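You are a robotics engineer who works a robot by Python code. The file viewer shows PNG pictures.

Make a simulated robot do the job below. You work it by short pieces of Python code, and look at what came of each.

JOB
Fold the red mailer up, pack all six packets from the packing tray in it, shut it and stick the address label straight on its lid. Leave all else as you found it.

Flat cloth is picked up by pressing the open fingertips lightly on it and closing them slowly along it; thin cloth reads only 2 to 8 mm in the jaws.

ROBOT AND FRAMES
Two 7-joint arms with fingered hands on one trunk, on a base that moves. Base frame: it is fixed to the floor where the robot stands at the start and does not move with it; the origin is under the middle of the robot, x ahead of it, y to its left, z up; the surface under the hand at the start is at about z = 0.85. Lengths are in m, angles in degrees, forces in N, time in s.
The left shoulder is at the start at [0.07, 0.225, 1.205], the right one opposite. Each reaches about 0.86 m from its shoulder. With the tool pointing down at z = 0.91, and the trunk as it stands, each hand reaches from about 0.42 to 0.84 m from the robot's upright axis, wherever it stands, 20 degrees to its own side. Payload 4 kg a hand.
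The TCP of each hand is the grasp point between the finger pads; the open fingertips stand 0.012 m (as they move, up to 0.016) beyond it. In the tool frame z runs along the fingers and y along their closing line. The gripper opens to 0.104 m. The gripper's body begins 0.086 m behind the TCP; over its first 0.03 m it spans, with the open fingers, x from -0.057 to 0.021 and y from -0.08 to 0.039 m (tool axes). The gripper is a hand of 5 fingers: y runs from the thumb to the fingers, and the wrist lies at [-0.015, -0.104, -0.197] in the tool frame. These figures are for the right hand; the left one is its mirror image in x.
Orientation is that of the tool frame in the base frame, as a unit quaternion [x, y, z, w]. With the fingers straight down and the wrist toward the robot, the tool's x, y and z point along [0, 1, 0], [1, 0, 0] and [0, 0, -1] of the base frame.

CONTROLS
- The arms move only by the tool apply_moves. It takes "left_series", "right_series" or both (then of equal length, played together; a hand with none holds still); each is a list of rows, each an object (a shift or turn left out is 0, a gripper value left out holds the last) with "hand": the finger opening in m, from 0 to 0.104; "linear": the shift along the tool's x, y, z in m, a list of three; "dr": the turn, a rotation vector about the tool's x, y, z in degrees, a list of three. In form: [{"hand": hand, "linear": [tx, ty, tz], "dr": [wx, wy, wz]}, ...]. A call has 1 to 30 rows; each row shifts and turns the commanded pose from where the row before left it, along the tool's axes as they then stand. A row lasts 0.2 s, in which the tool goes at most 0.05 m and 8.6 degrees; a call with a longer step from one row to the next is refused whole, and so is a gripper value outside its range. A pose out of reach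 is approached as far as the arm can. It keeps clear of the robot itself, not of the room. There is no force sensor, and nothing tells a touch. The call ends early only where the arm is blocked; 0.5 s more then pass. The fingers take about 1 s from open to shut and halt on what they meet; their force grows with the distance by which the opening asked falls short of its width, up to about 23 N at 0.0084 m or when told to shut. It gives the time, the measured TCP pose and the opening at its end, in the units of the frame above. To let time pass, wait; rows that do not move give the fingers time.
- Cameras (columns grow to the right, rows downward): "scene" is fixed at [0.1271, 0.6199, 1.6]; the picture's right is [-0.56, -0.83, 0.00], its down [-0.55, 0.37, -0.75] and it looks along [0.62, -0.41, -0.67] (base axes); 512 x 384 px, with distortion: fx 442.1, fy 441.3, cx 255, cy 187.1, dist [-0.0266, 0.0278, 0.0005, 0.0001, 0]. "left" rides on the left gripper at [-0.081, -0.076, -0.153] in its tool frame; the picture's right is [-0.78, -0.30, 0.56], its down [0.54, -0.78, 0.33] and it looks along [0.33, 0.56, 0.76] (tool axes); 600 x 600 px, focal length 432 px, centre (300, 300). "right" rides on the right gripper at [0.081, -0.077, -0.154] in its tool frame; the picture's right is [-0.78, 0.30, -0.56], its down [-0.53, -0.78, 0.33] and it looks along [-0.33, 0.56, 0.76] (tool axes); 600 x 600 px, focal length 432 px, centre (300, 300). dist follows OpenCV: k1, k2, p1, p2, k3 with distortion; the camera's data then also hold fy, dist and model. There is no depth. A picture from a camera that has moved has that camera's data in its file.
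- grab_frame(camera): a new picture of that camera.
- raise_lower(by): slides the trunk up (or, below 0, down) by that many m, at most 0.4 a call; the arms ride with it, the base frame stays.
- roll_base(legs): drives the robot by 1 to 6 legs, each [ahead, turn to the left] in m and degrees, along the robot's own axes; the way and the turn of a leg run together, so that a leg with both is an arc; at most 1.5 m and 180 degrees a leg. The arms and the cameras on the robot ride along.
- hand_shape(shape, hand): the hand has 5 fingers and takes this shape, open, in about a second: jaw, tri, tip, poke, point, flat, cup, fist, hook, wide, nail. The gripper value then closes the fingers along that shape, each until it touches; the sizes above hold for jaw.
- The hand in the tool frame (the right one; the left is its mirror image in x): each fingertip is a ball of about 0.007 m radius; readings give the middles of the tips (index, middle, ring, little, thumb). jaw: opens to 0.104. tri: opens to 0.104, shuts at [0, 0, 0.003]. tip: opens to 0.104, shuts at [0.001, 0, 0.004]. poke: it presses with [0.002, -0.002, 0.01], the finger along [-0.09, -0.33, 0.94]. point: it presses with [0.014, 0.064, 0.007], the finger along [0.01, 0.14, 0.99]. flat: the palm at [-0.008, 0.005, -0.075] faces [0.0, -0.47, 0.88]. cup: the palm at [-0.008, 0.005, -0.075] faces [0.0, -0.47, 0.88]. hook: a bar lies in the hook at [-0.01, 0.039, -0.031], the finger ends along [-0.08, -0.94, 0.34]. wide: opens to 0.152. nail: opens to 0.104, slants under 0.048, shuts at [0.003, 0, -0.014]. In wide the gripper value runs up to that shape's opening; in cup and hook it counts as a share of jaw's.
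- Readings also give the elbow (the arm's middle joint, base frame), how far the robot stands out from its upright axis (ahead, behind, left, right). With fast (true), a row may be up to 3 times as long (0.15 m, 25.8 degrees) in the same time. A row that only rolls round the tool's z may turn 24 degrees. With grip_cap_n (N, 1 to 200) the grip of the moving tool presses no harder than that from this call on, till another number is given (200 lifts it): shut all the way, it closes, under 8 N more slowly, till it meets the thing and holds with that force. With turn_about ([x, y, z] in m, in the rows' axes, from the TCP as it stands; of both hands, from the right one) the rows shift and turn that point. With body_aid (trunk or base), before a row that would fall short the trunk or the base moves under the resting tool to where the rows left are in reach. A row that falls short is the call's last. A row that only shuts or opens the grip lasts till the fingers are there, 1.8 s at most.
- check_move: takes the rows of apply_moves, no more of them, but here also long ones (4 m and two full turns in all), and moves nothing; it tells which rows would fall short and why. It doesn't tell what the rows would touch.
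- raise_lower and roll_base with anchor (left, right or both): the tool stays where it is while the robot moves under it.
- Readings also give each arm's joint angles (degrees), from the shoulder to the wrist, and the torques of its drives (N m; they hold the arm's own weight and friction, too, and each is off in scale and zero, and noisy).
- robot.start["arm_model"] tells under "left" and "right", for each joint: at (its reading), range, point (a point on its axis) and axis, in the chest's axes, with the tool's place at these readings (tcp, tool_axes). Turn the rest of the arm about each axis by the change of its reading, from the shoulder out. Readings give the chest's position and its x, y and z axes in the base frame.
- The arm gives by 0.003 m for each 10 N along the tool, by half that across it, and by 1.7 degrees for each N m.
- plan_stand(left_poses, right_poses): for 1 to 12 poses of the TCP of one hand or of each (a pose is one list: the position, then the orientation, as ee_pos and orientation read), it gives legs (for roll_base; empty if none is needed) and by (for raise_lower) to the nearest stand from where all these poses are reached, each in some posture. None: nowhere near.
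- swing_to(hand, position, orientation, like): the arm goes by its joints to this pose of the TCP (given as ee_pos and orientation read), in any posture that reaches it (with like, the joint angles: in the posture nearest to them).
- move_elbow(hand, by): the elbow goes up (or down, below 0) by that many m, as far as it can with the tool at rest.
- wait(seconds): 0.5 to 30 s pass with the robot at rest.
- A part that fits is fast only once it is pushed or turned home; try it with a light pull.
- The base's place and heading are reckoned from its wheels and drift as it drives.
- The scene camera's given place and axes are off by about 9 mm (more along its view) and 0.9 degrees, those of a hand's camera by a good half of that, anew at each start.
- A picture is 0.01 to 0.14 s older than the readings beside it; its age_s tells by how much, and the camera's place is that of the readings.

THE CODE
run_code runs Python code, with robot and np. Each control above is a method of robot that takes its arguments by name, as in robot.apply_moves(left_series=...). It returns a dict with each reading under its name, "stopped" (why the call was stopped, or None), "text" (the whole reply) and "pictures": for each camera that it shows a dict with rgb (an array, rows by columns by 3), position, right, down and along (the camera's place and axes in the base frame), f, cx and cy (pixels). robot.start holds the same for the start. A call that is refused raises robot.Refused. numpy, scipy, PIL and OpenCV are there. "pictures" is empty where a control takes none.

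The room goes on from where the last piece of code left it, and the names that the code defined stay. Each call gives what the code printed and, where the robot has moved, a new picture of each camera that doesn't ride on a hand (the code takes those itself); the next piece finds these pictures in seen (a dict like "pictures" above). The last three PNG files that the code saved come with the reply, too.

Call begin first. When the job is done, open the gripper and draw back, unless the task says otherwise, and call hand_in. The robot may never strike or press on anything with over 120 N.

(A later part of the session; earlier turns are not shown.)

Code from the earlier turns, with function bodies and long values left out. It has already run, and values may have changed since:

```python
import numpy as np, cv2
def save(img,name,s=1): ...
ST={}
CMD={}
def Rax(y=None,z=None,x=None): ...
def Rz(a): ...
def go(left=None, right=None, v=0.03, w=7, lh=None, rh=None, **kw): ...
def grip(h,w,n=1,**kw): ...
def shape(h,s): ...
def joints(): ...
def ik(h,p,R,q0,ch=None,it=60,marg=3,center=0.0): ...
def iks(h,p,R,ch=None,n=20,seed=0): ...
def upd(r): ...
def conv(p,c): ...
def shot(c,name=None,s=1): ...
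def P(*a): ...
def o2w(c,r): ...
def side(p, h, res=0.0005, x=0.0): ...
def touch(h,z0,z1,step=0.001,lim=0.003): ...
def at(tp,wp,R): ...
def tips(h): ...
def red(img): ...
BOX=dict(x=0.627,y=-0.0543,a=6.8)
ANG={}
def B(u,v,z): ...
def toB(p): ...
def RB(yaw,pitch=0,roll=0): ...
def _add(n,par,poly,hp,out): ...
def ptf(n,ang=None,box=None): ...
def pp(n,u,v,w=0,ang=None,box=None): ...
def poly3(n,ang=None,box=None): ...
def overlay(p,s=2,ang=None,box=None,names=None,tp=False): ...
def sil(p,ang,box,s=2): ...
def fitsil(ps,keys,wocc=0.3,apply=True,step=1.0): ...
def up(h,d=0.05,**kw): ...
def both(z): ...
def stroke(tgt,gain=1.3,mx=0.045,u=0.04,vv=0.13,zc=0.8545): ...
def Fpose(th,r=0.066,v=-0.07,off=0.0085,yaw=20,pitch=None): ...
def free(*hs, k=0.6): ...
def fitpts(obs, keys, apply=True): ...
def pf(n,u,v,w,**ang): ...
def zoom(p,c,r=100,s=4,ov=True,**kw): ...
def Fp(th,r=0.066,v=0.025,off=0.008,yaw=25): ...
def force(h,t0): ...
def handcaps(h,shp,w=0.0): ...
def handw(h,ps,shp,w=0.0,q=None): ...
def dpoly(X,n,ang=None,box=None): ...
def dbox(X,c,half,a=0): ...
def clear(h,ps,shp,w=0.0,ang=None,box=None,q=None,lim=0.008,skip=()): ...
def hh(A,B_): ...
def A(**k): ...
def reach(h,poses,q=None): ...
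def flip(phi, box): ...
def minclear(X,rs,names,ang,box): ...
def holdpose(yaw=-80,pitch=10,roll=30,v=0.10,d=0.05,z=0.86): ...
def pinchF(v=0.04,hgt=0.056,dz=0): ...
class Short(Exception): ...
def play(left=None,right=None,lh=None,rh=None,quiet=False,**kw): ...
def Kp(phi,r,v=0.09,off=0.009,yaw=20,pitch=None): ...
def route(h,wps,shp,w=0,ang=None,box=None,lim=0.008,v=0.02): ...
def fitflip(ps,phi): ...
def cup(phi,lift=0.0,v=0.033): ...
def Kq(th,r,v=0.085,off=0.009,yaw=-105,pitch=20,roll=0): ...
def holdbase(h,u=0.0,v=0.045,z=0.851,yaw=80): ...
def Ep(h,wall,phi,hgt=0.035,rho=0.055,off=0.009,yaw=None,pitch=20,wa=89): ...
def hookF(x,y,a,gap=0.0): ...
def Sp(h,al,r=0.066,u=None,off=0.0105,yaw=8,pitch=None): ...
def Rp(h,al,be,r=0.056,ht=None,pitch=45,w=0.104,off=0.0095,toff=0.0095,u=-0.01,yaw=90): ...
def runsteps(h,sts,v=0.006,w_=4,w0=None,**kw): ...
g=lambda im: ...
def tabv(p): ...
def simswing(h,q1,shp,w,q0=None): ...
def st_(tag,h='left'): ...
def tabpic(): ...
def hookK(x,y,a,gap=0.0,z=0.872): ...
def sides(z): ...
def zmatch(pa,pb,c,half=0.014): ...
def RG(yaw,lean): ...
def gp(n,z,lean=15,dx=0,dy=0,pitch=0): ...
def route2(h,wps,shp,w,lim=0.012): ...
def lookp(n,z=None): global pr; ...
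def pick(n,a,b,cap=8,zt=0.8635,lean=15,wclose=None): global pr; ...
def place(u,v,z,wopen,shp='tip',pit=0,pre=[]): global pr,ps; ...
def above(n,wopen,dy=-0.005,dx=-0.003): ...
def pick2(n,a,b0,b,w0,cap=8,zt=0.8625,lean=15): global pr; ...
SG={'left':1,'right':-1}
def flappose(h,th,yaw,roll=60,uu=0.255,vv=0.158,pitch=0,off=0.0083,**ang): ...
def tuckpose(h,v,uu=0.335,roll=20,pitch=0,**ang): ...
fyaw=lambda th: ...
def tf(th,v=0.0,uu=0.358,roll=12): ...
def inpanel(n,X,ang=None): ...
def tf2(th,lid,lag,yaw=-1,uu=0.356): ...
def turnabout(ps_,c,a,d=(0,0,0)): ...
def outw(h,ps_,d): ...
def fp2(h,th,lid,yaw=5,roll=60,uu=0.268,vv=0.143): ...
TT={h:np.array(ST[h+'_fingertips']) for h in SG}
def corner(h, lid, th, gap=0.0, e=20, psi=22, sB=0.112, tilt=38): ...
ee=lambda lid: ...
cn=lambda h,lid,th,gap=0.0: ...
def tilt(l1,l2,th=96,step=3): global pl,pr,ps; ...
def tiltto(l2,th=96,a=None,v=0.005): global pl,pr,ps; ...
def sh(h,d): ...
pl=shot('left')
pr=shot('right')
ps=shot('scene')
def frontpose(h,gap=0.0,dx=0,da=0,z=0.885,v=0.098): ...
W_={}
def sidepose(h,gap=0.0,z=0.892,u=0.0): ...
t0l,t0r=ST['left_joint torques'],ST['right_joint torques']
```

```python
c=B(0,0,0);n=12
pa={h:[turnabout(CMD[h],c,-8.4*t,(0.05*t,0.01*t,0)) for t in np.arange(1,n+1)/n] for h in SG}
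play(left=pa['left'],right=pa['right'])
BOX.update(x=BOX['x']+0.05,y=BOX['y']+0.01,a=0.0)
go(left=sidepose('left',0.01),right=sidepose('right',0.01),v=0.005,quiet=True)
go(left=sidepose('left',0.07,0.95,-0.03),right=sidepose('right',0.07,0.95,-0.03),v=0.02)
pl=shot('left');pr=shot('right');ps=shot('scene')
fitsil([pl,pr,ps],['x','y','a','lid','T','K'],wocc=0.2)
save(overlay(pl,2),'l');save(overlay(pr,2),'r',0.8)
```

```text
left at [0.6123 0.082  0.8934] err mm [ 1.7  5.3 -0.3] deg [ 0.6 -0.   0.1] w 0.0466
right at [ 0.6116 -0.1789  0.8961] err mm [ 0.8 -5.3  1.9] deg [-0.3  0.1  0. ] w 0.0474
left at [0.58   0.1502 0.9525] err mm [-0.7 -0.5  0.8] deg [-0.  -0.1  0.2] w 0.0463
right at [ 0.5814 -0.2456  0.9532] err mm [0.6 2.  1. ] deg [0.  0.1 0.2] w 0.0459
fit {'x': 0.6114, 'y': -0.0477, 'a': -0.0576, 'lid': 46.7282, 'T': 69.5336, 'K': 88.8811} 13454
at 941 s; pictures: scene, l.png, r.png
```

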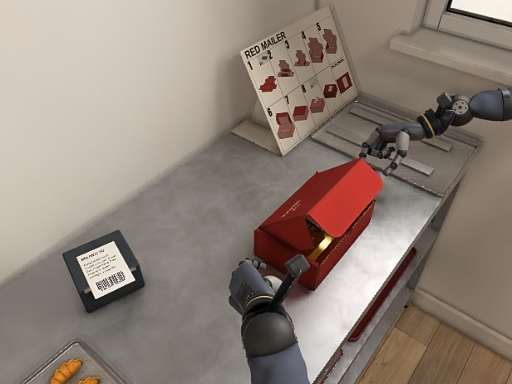

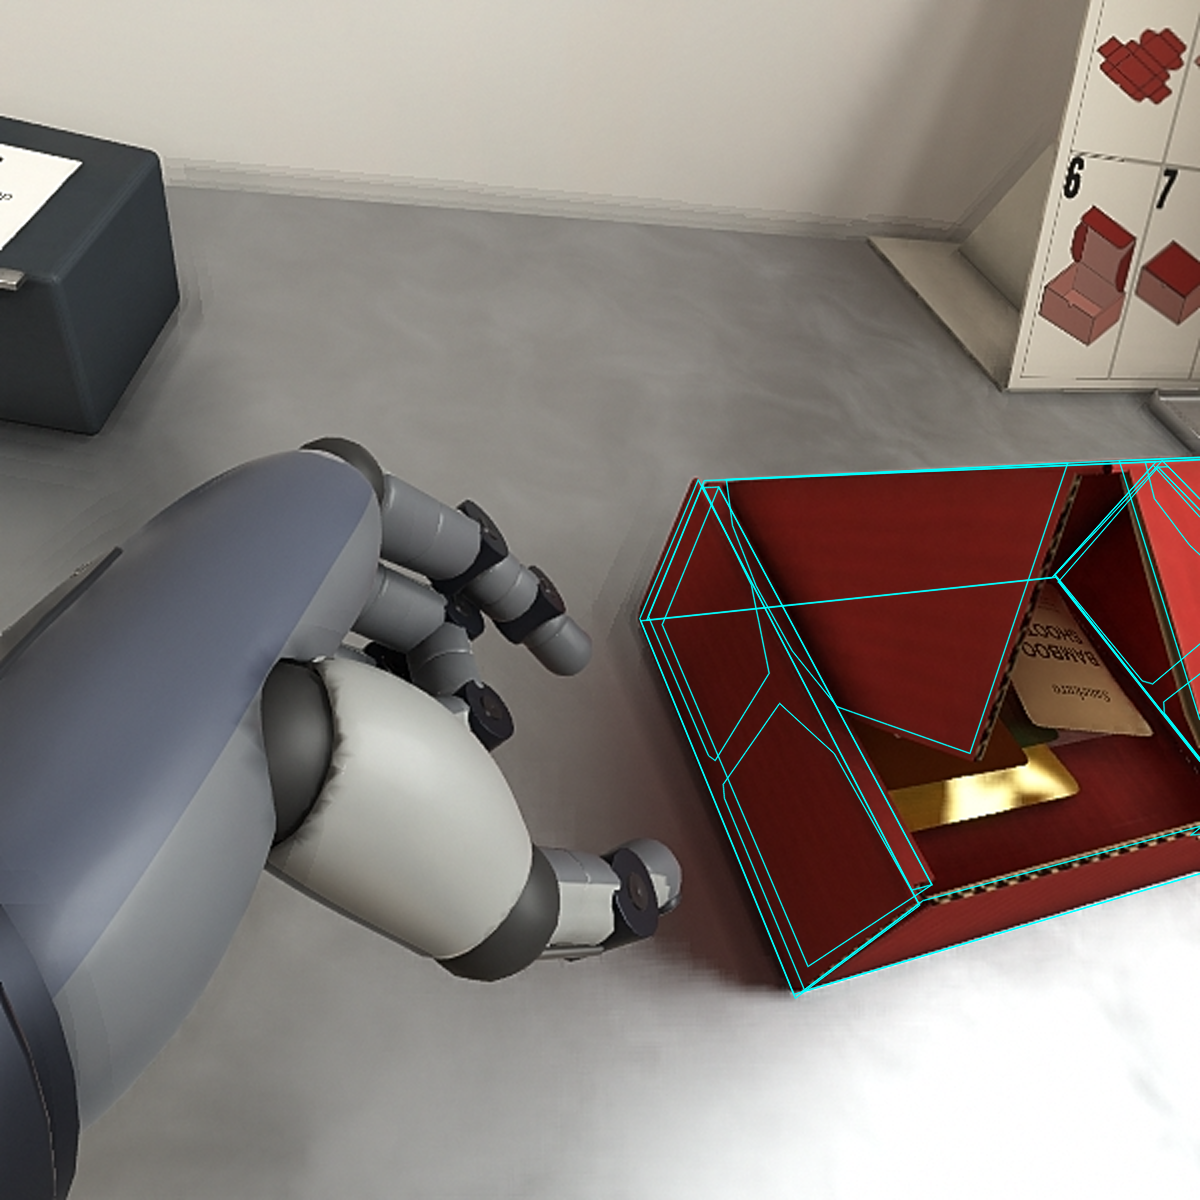

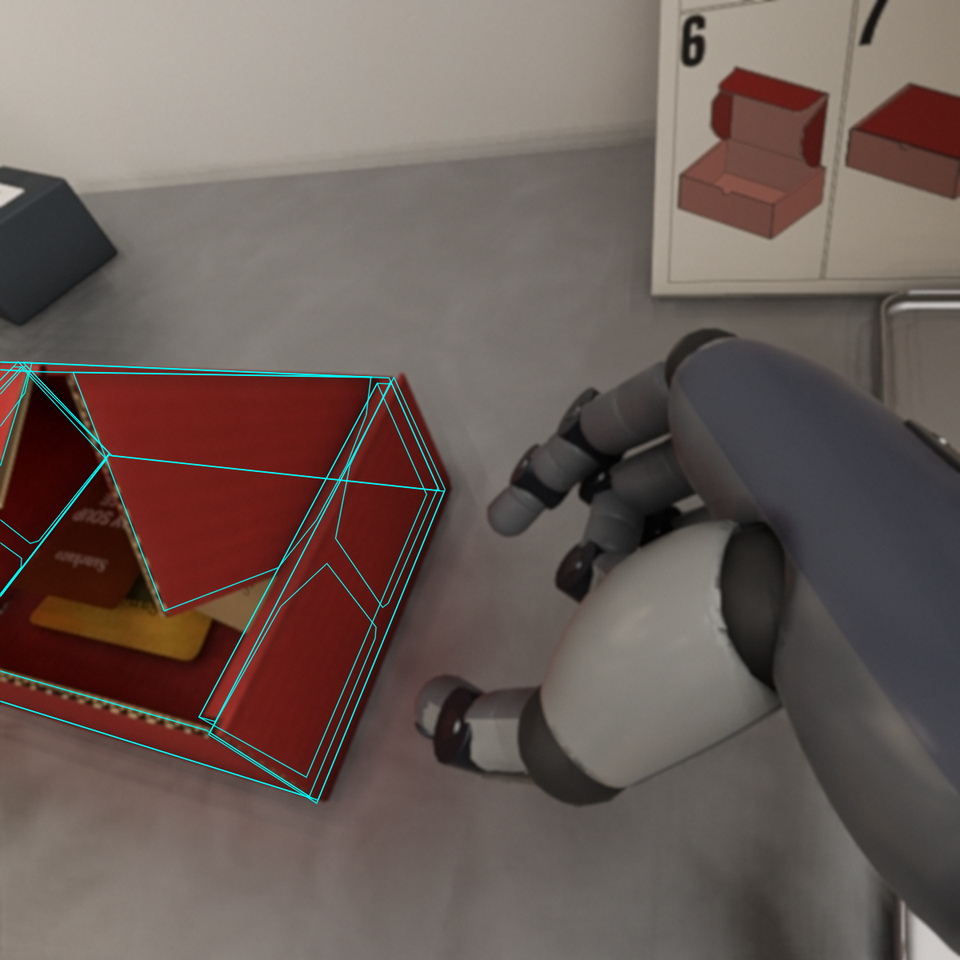

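```python
def stoppose(gap=0.0,v=-0.085,z=0.905,psi=22,tilt=42):
    c=lambda x:np.cos(np.radians(x));sn=lambda x:np.sin(np.radians(x))
    R=Rz(BOX['a'])*Rax(y=[c(psi),sn(psi)*c(tilt),-sn(psi)*sn(tilt)],z=[-sn(psi),c(psi)*c(tilt),-c(psi)*sn(tilt)])
    return at((0,-0.007,0.002),B(0.0775+0.0083+gap,v,z),R)
sp=stoppose();sol=iks('right',*sp,n=10);qs=sol[0][0];print([(np.round(x[0]).tolist(),round(x[1])) for x in sol[:3]])
print(clear('right',sp,'tip',0,q=qs))
JT={'index':P(-0.006,0,0.004),'thumb':P(0,0,0.002)}
def tuckpush(phi,th,w=0.04,pitch=40,roll=10,v=-0.075,rT=None,gapT=0,gapL=0):
    a=A(lid=180-phi-ANG['K'],T=th);R=RB(0,pitch,-roll)
    ti=R.apply([0.011,w/2+0.007,0.004]);tt=R.apply([0,-w/2-0.007,0.002])
    rows=[];b=[]
    for n,t,gp_ in (('lid',ti,gapL),('T',tt,gapT)):
        Rm,t0_=ptf(n,a);nl=-Rm[:,2];rows.append(nl);b.append(nl@(t0_-t)+0.0083+gp_)
    vv=Rz(BOX['a']).apply([0,1,0]);rows.append(vv);b.append(vv@(B(0,v,0)-tt))
    p=np.linalg.solve(np.array(rows),np.array(b))
    tuckpush.info=(round(0.3037-inpanel('lid',p+ti,a)[0],3),round(inpanel('T',p+tt,a)[0]-0.3037,3),toB(pp('T',0.3755,0,0,a)).round(4)[[0,2]])
    return (p,R),a
q=[30,40,-50,125,20,-60,80]
for phi,th,pit in ((44,70,25),(36,72,25),(34,85,30),(32,98,35),(31,107,38),(26,105,38),(22,103,36)):
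    ps_,a=tuckpush(phi,th,0.044,pit);q,e,_=ik('left',*ps_,q,center=0.2)
    print(phi,th,tuckpush.info,ps_[0].round(3),np.round(q),round(e,4),clear('left',ps_,'jaw',0.044,a,q=q,lim=0.006),hh(handw('left',ps_,'jaw',0.044,q),handw('right',sp,'tip',0,qs)))
```

```text
[([48.0, 15.0, -14.0, 48.0, 68.0, -77.0, 3.0], 38), ([49.0, -1.0, 24.0, 48.0, 31.0, -90.0, -8.0], 22), ([82.0, 28.0, -121.0, 48.0, -9.0, 44.0, 162.0], 10)]
thumbtip/K:0 thumb/K:1 thumb/lid:1 thumb/Dr:2 thumb/Ker:4 thumb/Sr:4 thumb/Pr:6
44 70 (np.float64(-0.001), np.float64(0.05), array([-0.094 ,  1.0016])) [ 0.558 -0.122  1.032] [ 47.  -0. -68. 109. -11. -95.  71.] 0.0 thumbtip/T:0 middletip/T:0 middletip/lid:0 ringtip/lid:0 ringtip/T:0 indextip/lid:1 indextip/T:1 cam~forearm:96
36 72 (np.float64(0.01), np.float64(0.045), array([-0.101 ,  0.9749])) [ 0.552 -0.122  1.011] [ 42.  -1. -67. 108. -16. -93.  69.] 0.0 middletip/lid:0 thumbtip/T:0 ringtip/lid:0 indextip/lid:1 indextip/T:4 ringtip/T:4 middletip/T:4 cam~forearm:82
34 85 (np.float64(0.017), np.float64(0.043), array([-0.0911,  0.957 ])) [ 0.556 -0.122  1.001] [ 35.  -1. -66. 108. -25. -87.  66.] 0.0 middletip/lid:0 thumbtip/T:0 ringtip/lid:0 indextip/lid:1 cam~forearm:70
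32 98 (np.float64(0.024), np.float64(0.043), array([-0.0779,  0.9429])) [ 0.56  -0.122  0.991] [ 31.  -1. -66. 106. -34. -80.  66.] 0.0 middletip/lid:0 thumbtip/T:0 ringtip/lid:0 indextip/lid:1 cam~forearm:59
31 107 (np.float64(0.029), np.float64(0.044), array([-0.0674,  0.9366])) [ 0.564 -0.122  0.985] [ 28.  -1. -66. 105. -39. -76.  67.] 0.0 thumbtip/T:0 middletip/lid:0 ringtip/lid:0 indextip/lid:1 littletip/lid:6 cam~forearm:55
26 105 (np.float64(0.032), np.float64(0.041), array([-0.07  ,  0.9243])) [ 0.561 -0.122  0.975] [ 26.  -1. -65. 104. -40. -75.  68.] 0.0 middletip/lid:0 thumbtip/T:0 ringtip/lid:0 indextip/lid:1 cam~forearm:53
22 103 (np.float64(0.034), np.float64(0.038), array([-0.0717,  0.9144])) [ 0.559 -0.122  0.968] [ 26.  -1. -65. 104. -39. -75.  67.] 0.0 middletip/lid:0 thumbtip/T:0 ringtip/lid:0 indextip/lid:1 cam~forearm:53
at 941 s; pictures: none, as the robot has not moved
```

```python
grip('right',0.0,n=2,grip_cap_n=20)
sp0=stoppose(0.03);sp1=stoppose(0.001)
wr=[(outw('right',sp0,0.11)[0]+P(-0.02,0,0.04),sp0[1]),outw('right',sp0,0.06),sp0]
route2('right',wr+[sp1],'tip',0,lim=0.006)
go(right=wr,v=0.025,w=6);free('right');go(right=sp1,v=0.006)
up('left',0.10,v=0.03,quiet=True)
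shape('left','jaw');grip('left',0.044,grip_cap_n=200)
pre=tuckpush(44,70,0.044,25,gapT=0.02,gapL=0.02)[0]
wl=[(P(0.55,0.08,1.11),RB(0,15,-30)),(pre[0]+P(-0.01,0.03,0.04),pre[1]),pre]
route2('left',wl,'jaw',0.044,lim=0.008)
go(left=wl,v=0.025,w=6);free('left');joints()
pl=shot('left');pr=shot('right');ps=shot('scene')
fitsil([pl,pr,ps],['x','y','a','lid','T'],wocc=0.2)
save(overlay(pl,2),'l',0.8);save(overlay(pr,2),'r',0.8)
```

```text
right width 0.0 None
0 [ 60.  28. -33.  34.  92. -78.  -6.] e 0.0
1 [ 65.  17. -28.  15.  84. -74. -15.] e 0.0001
2 [ 59.  15. -30.  29.  82. -70.  -4.] e 0.0
  seg 3 [ 0.705 -0.132  0.904] thumbtip/K:1 thumb/K:2 thumb/lid:2 thumb/Dr:3 thumb/Ker:5 thumb/Sr:5
3 [ 51.  22. -33.  47.  85. -69.   5.] e 0.0
right every row is in reach
right at [ 0.7354 -0.1327  0.9029] err mm [ 1.1 -0.4 -1.6] deg [ 0.2 -0.   0.1] w 0.0
right at [ 0.7067 -0.1316  0.906 ] err mm [1.4 0.7 1.5] deg [ 0.3 -0.1 -0.1] w 0.0
left width 0.0436 None
0 [ 56.  49. -52. 133.  39. -70.  81.] e 0.0
1 [ 89.   9. -93. 116.  26. -96. 106.] e 0.0
2 [ 79.   5. -91. 109.  16. -95. 101.] e 0.0
left every row is in reach
left at [ 0.5615 -0.1225  1.0571] err mm [-0.7 -0.2  0.5] deg [ 0.   0.3 -0.2] w 0.0437
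L [62.9, 2.6, -77.2, 108.9, 3.0, -98.3, 83.7] elb [0.4145 0.2231 1.0967]
R [61.4, 29.4, -66.8, 47.3, 115.2, -56.4, 2.2] elb [ 0.3838 -0.3704  1.1091]
fit {'x': 0.6127, 'y': -0.0498, 'a': 0.2863, 'lid': 46.9339, 'T': 59.1517} 7440
at 956 s; pictures: scene, l.png, r.png
```

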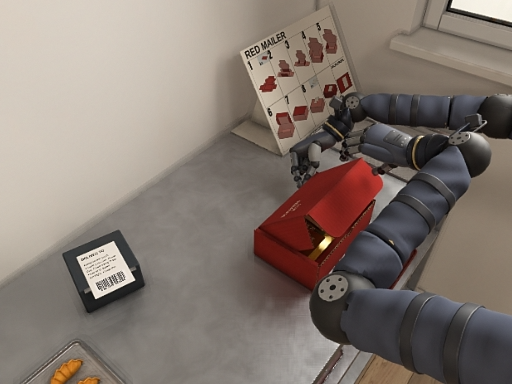

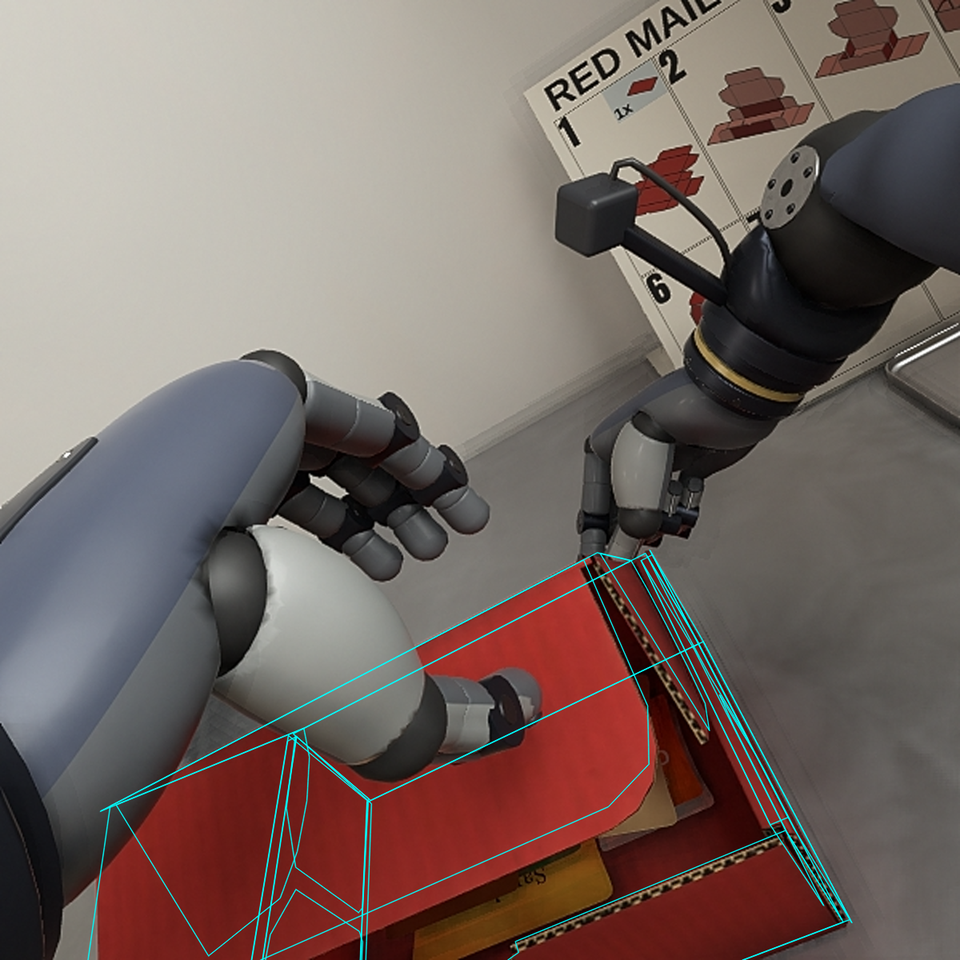

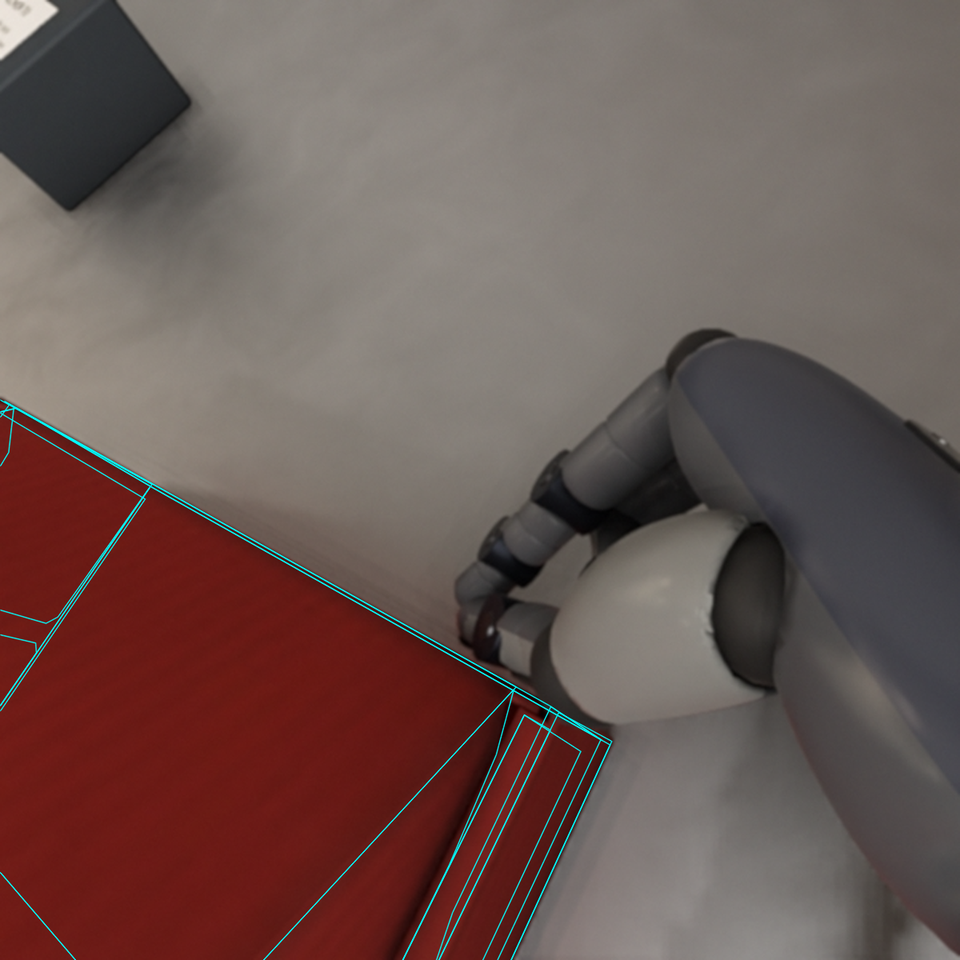

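```python
ANG['T']=70;BOX.update(x=0.612,y=-0.0485,a=0.1)
t0l,t0r=ST['left_joint torques'],ST['right_joint torques']
TP=lambda phi,th,pit:tuckpush(phi,th,0.044,pit)[0]
go(left=[TP(44,68,25),TP(37,72,25),TP(35,85,30),TP(34,99,35)],v=0.005,w=3)
print(force('left',t0l).round(1),force('right',t0r).round(1))
ANG.update(lid=180-34-ANG['K'],T=93)
pl=shot('left');pr=shot('right');ps=shot('scene')
print(inpanel('T',tips('left')[4]).round(4),inpanel('lid',tips('left')[:3]).round(4))
save(overlay(pl,2),'l');save(overlay(ps,4)[400:1260,900:1640],'s')
```

```text
left at [ 0.5621 -0.1245  0.9975] err mm [-0.8 -1.3  2.5] deg [-0.1 -0.1 -0.2] w 0.0431
[-1.5  1.4  1.7] [-0.1  0.1  0.3]
[ 0.3476 -0.0768 -0.0049] [[ 0.2859 -0.0829 -0.0107]
 [ 0.2821 -0.0657 -0.0093]
 [ 0.2834 -0.0493 -0.0111]]
at 959 s; pictures: scene, l.png, s.png
```

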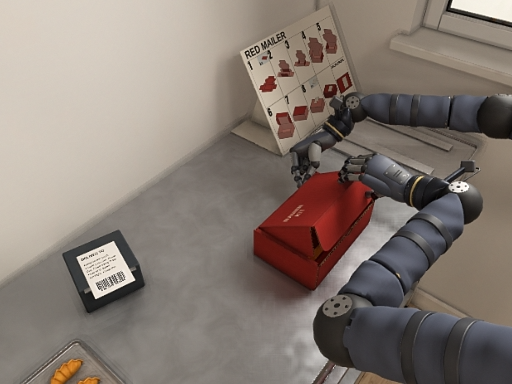

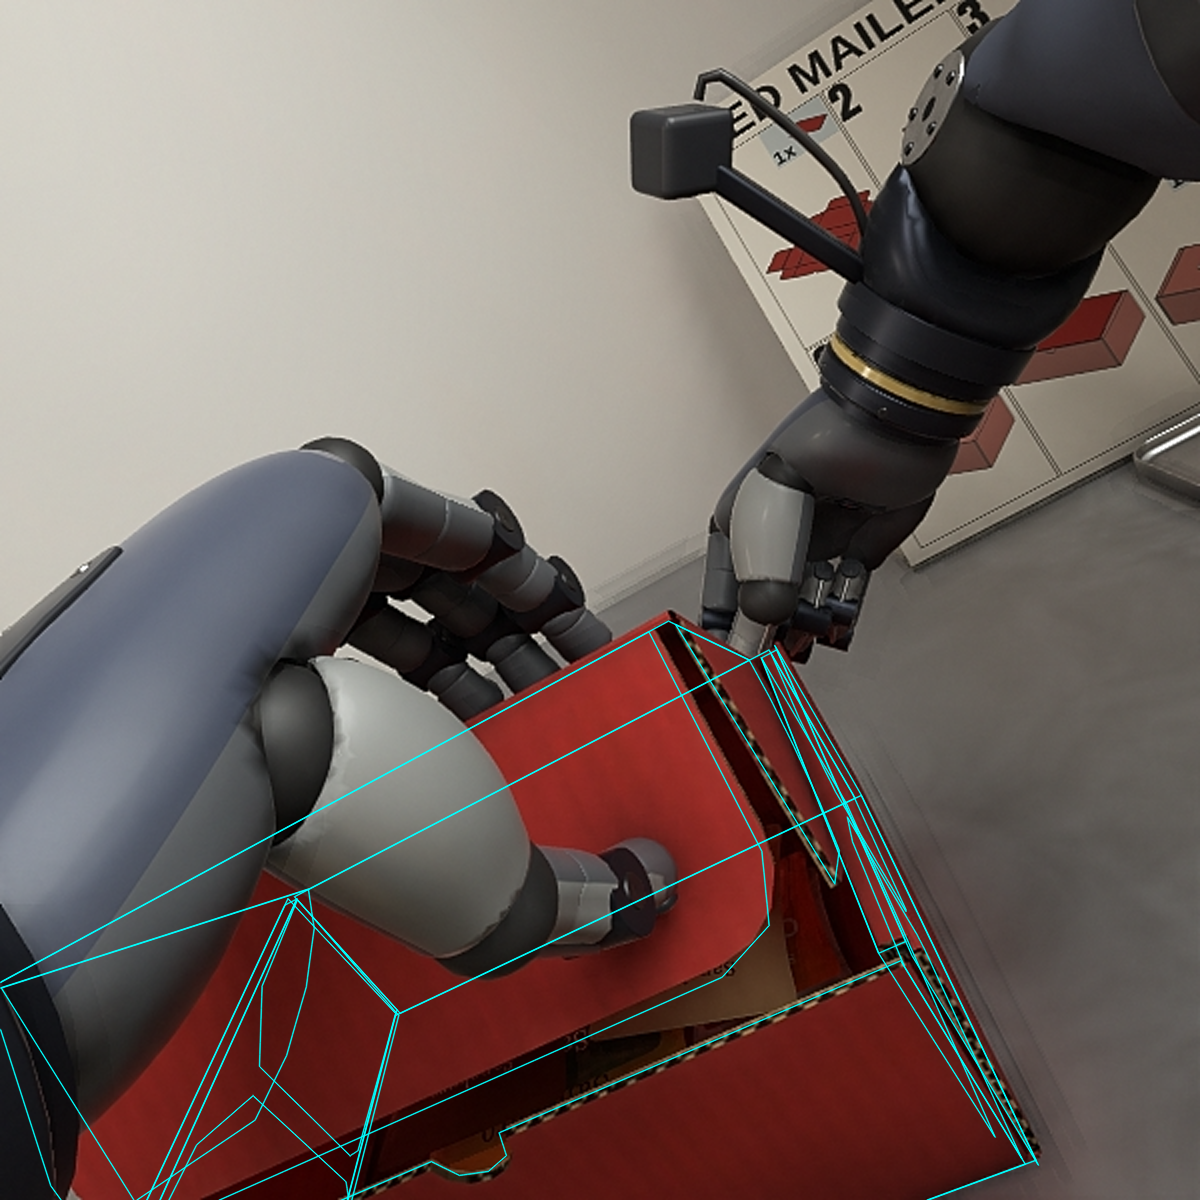

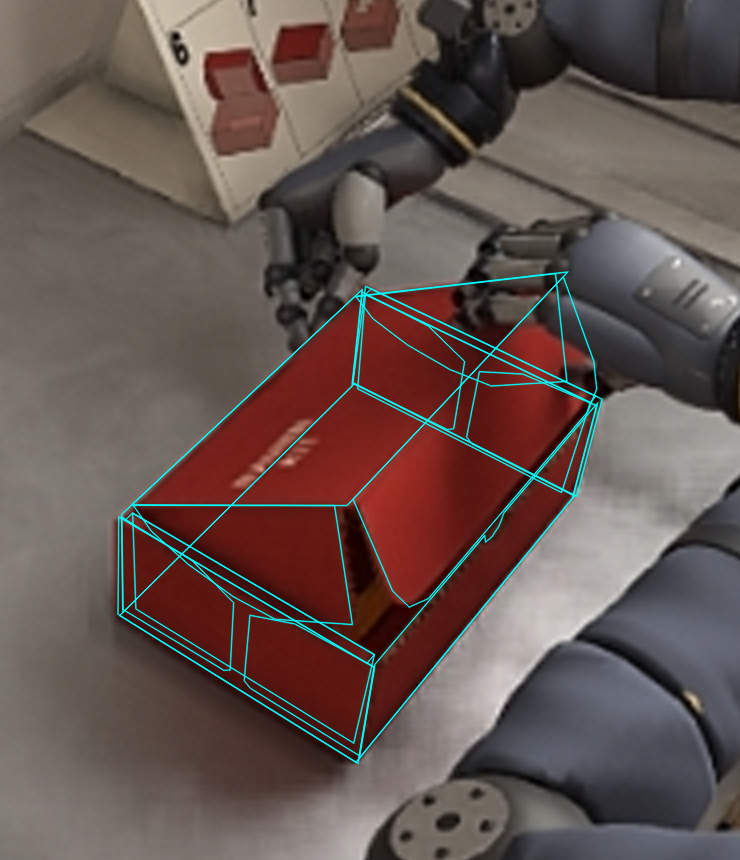

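```python
go(left=[TP(32,107,37),TP(30,108,38)],v=0.004,w=3)
print(force('left',t0l).round(1),force('right',t0r).round(1))
ANG.update(lid=180-30.5-ANG['K'],T=105.5)
pl=shot('left');pr=shot('right');ps=shot('scene')
print(inpanel('T',tips('left')[4]).round(4),inpanel('lid',tips('left')[:3]).round(4),toB(pf('T',0.3755,0,0)))
save(overlay(pl,2),'l');save(np.hstack([overlay(ps,6)[950:1800,1450:2350],cv2.resize(ps['rgb'],None,fx=6,fy=6,interpolation=cv2.INTER_CUBIC)[950:1800,1450:2350]]),'s',0.85)
```

```text
left at [ 0.5628 -0.1244  0.9838] err mm [-2.4 -1.2  1.3] deg [ 0.   0.3 -0.1] w 0.0439
[-1.   0.7  2.2] [ 2.   0.4 -0.3]
[ 0.3485 -0.0766 -0.0077] [[ 0.2787 -0.0828 -0.0078]
 [ 0.2755 -0.0659 -0.0072]
 [ 0.2762 -0.0492 -0.0083]] [-0.0693 -0.      0.9358]
at 961 s; pictures: scene, l.png, s.png
```

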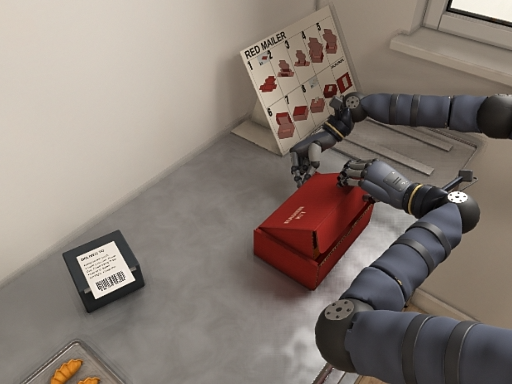

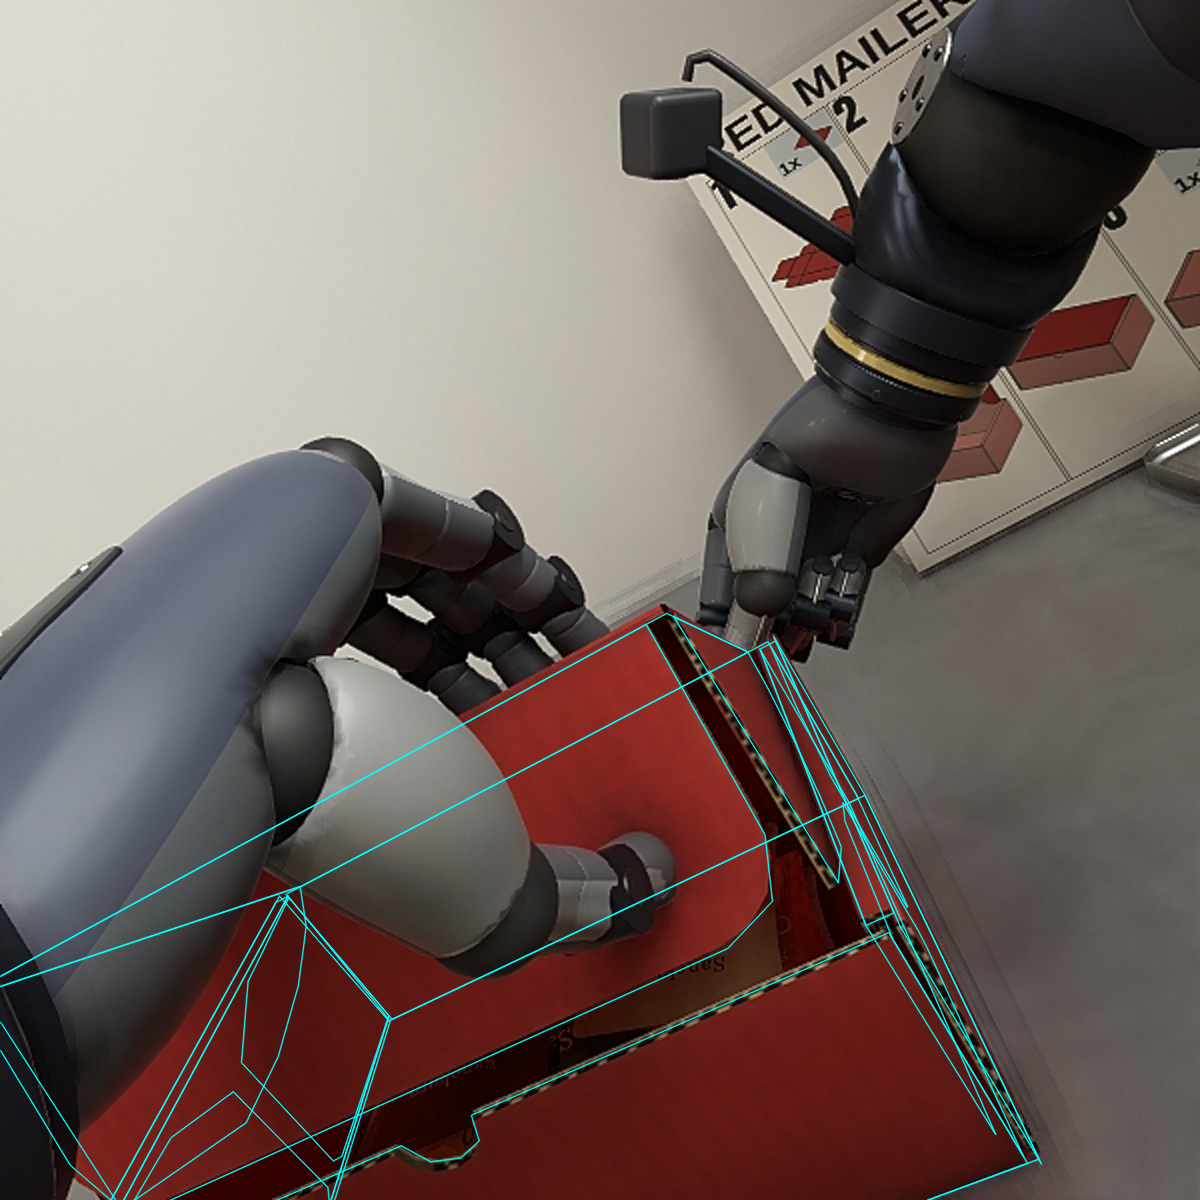

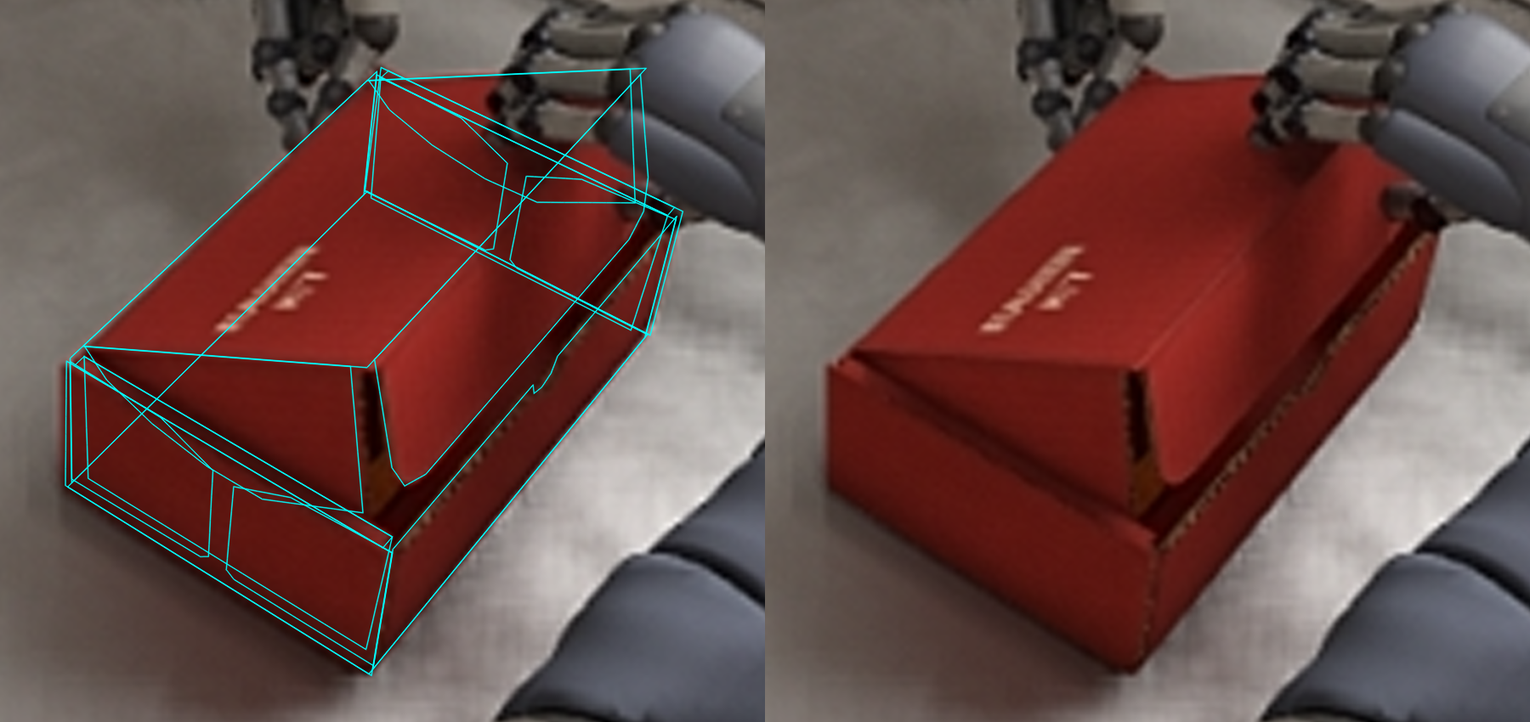

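```python
go(left=[TP(26,107.5,38),TP(21,105,37)],v=0.004,w=3)
print(force('left',t0l).round(1),force('right',t0r).round(1))
ANG.update(lid=180-21.5-ANG['K'],T=102.5)
pl=shot('left');pr=shot('right');ps=shot('scene')
print(inpanel('T',tips('left')[4]).round(4),inpanel('lid',tips('left')[:3]).round(4),toB(pf('T',0.3755,0,0)))
def sv(): save(np.hstack([overlay(ps,6)[950:1800,1450:2350],cv2.resize(ps['rgb'],None,fx=6,fy=6,interpolation=cv2.INTER_CUBIC)[950:1800,1450:2350]]),'s',0.85)
save(overlay(pl,2),'l',0.8);sv()
```

```text
left at [ 0.5591 -0.1236  0.968 ] err mm [-1.3 -0.3  3. ] deg [ 0.2 -0.3 -0. ] w 0.0456
[ 0.4 -0.   2.6] [1.5 0.2 0.3]
[ 0.3436 -0.0752 -0.0094] [[ 0.2734 -0.082  -0.0109]
 [ 0.27   -0.0647 -0.0105]
 [ 0.271  -0.0484 -0.0111]] [-0.0722 -0.      0.9132]
at 962 s; pictures: scene, l.png, s.png
```

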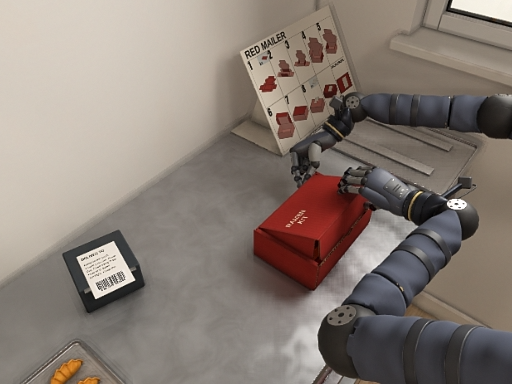

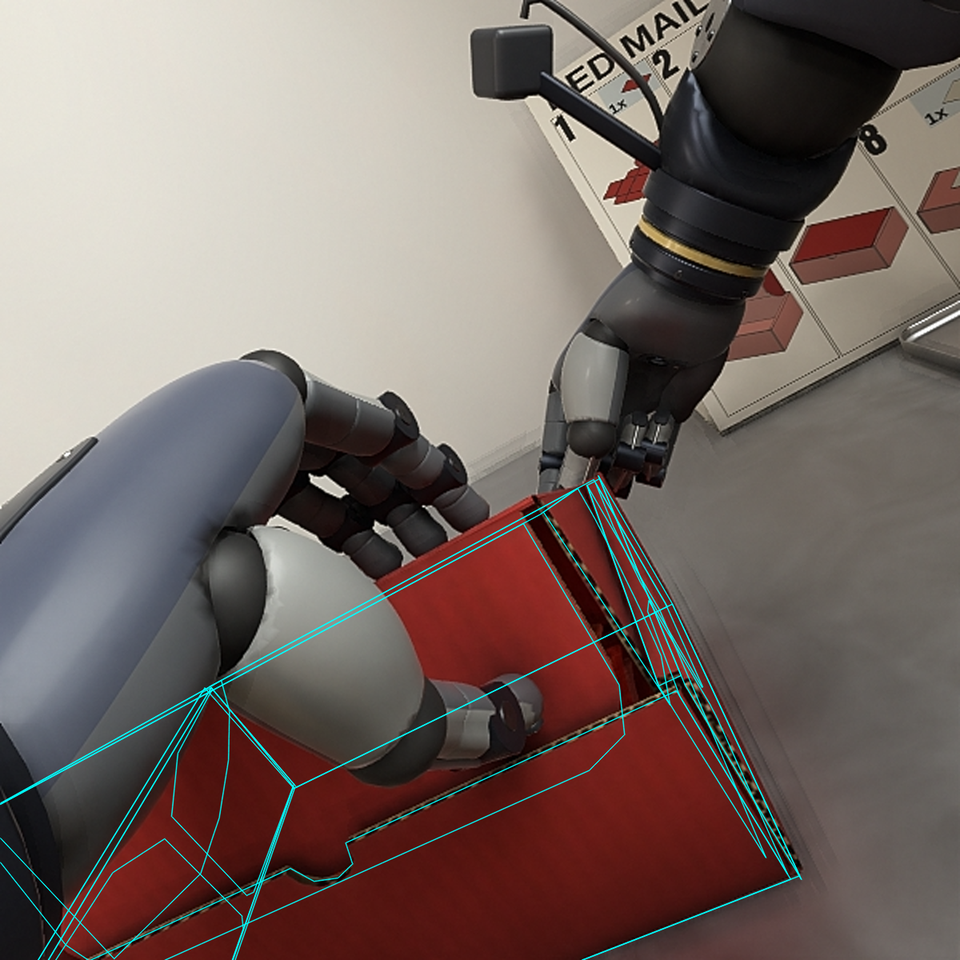

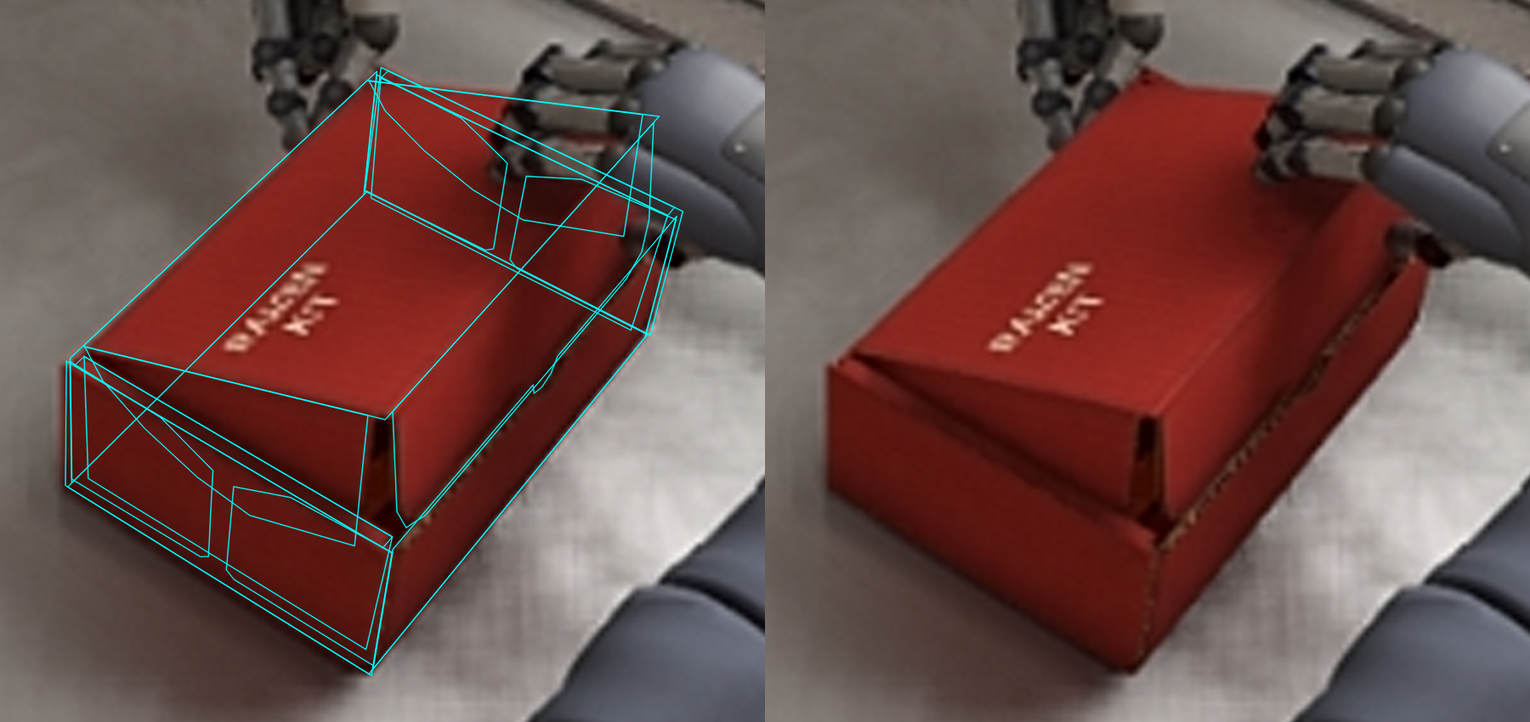

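```python
MT=P(0.011,0.029,0.004)
m=CMD['left'][0]+CMD['left'][1].apply(MT)
play(left=[at(MT,m,RB(0,p_,-np.interp(p_,[3,37],[6,10]))) for p_ in np.linspace(32,3,7)])
t0l=ST['left_joint torques']
def lp(phi): return at(MT,pf('lid',0.272,-0.064,-0.0083,lid=180-phi-ANG['K']),RB(0,3,-6))
print(clear('left',lp(-2),'jaw',0.044,A(lid=182-ANG['K'],T=90)))
for seq in ((17,12,8),(4,2),(0,)):
    go(left=[lp(x) for x in seq],v=0.004);print(seq,force('left',t0l).round(1),toB(tips('left'))[:3].round(4).tolist())
ANG.update(lid=180-1-ANG['K'],T=90)
pl=shot('left');pr=shot('right');ps=shot('scene')
save(overlay(pl,2),'l',0.8);sv()
```

```text
left at [ 0.5588 -0.125   0.9842] err mm [ 0.9 -1.3  2.8] deg [ 0.2 -0.1  0.2] w 0.0432
middletip/lid:0 indextip/lid:2 ringtip/lid:2
left at [ 0.5443 -0.1242  0.9586] err mm [-1.2 -1.   1. ] deg [ 0.1 -0.2  0.1] w 0.0438
(17, 12, 8) [ 1.  -1.   1.1] [[-0.0392, -0.0823, 0.9571], [-0.0383, -0.0644, 0.955], [-0.0379, -0.0485, 0.9575]]
left at [ 0.5424 -0.1247  0.9471] err mm [-1.2 -1.5  1.7] deg [-0.  -0.2  0.1] w 0.0429
(4, 2) [ 0.9 -1.2  1. ] [[-0.0411, -0.0828, 0.9456], [-0.0413, -0.0651, 0.943], [-0.0399, -0.0491, 0.9459]]
left at [ 0.5437 -0.1241  0.9431] err mm [ 0.5 -0.9  1.8] deg [-0.  -0.2  0.1] w 0.0429
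(0,) [-0.4  0.1  1.4] [[-0.0398, -0.0822, 0.9416], [-0.0399, -0.0645, 0.939], [-0.0385, -0.0485, 0.9419]]
at 969 s; pictures: scene, l.png, s.png
```

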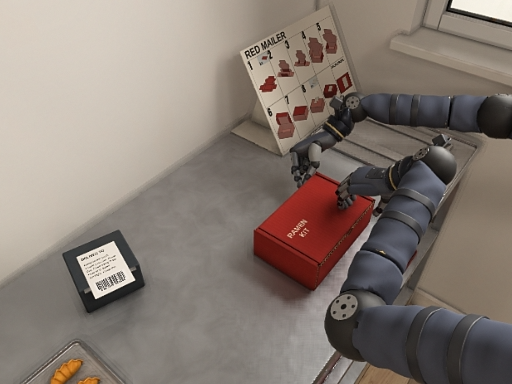

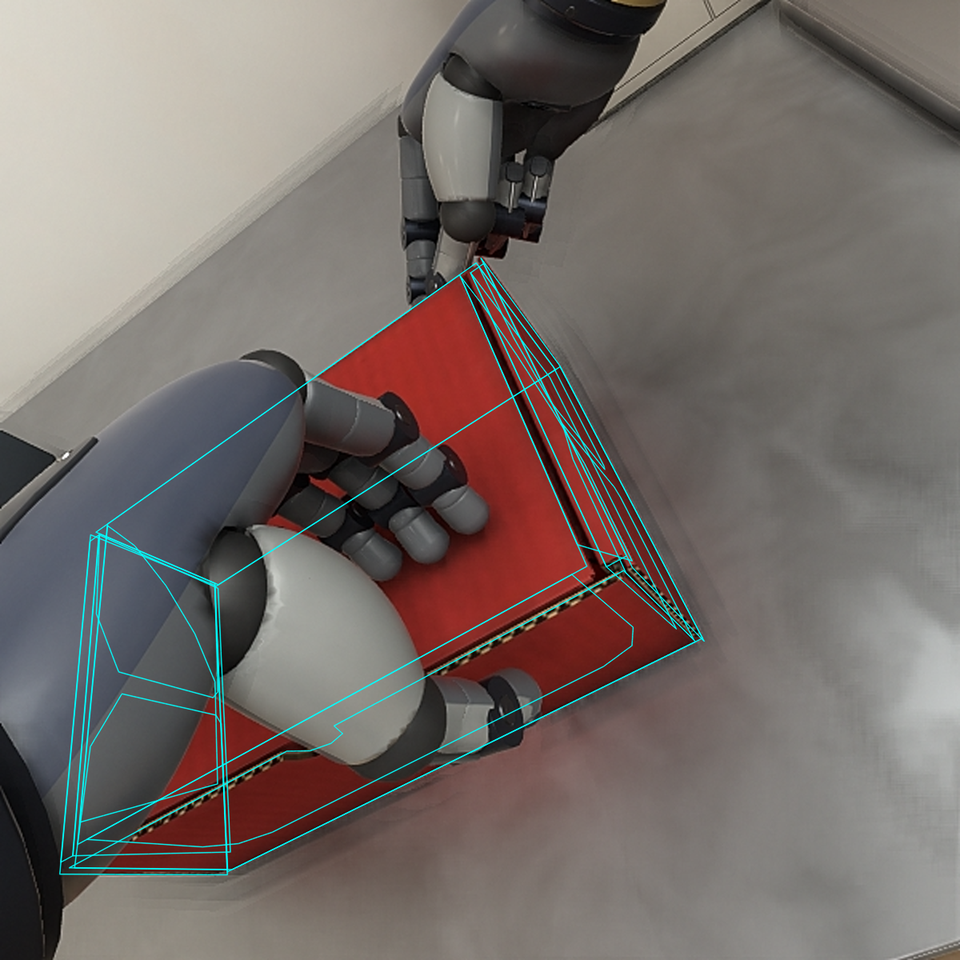

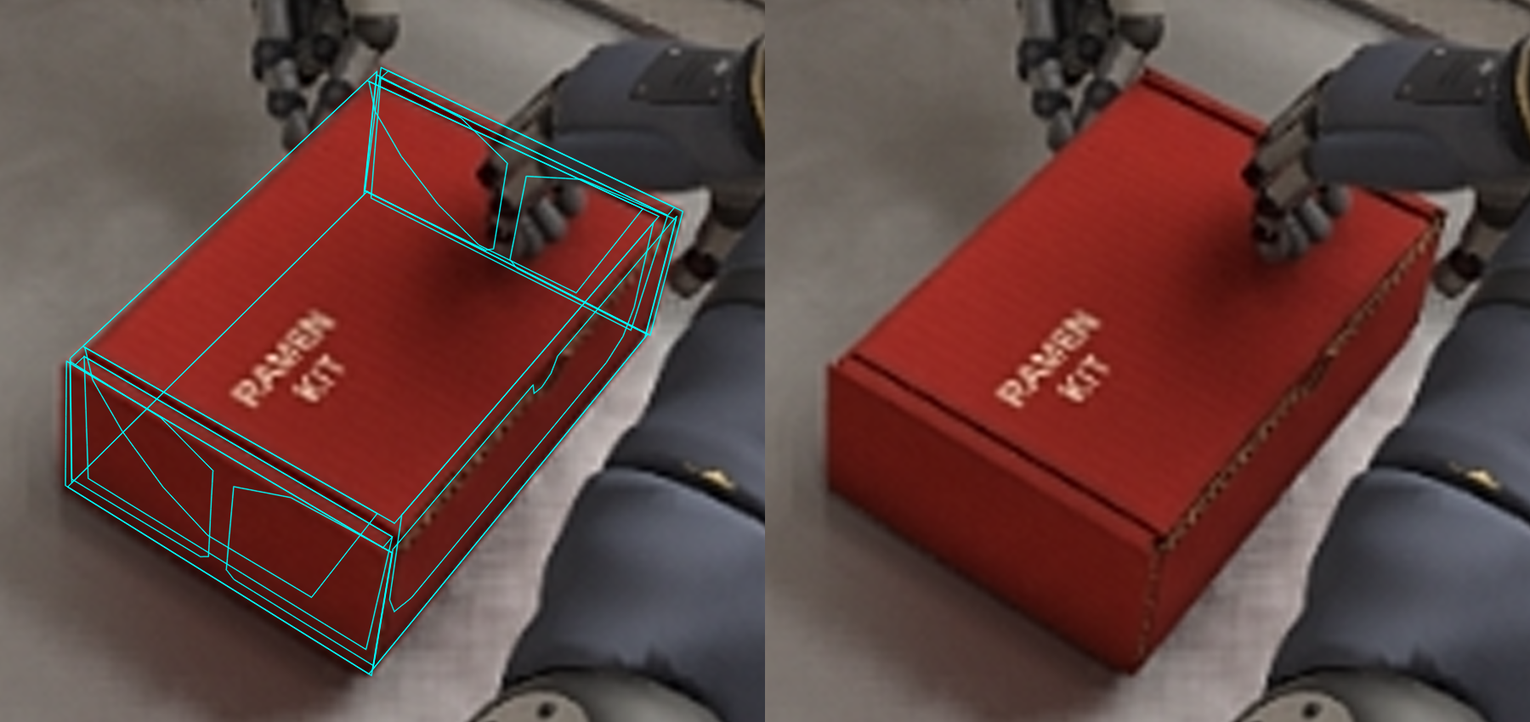

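```python
for x in (-1.5,-3):
    go(left=lp(x),v=0.002);print(x,force('left',t0l).round(1),toB(tips('left'))[:3].round(4).tolist())
upd(robot.wait(seconds=1))
up('left',0.02,v=0.004,quiet=True);up('left',0.04,v=0.015)
sp0=stoppose(0.03)
go(right=[sp0,(outw('right',sp0,0.08)[0]+P(-0.02,0,0.03),sp0[1]),(P(0.60,-0.28,0.97),RB(10,0,50))],v=0.02,w=6)
ANG.update(lid=180-ANG['K'],T=90)
pl=shot('left');pr=shot('right');ps=shot('scene')
save(pl['rgb'],'l',1.6);save(pr['rgb'],'r',1.6);sv()
```

```text
left at [ 0.5431 -0.1232  0.9394] err mm [ 0.  -0.1  1.2] deg [ 0.1 -0.2  0.1] w 0.0437
-1.5 [-1.1 -0.5  1.7] [[-0.0404, -0.0813, 0.9379], [-0.0401, -0.0639, 0.9357], [-0.0392, -0.0476, 0.9383]]
left at [ 0.5433 -0.1235  0.9386] err mm [ 0.3 -0.4  3.5] deg [-0.1 -0.4  0.2] w 0.0439
-3 [ 0.2 -0.1  4.5] [[-0.0402, -0.0816, 0.9372], [-0.0397, -0.0636, 0.9366], [-0.039, -0.0478, 0.9375]]
left at [ 0.5419 -0.1248  0.9972] err mm [-1.1 -1.7  2.1] deg [0.1 0.  0.2] w 0.0434
right at [ 0.5997 -0.2783  0.969 ] err mm [-0.3  1.7 -1. ] deg [-0.1  0.3 -0.2] w 0.0
at 977 s; pictures: scene, l.png, r.png, s.png
```

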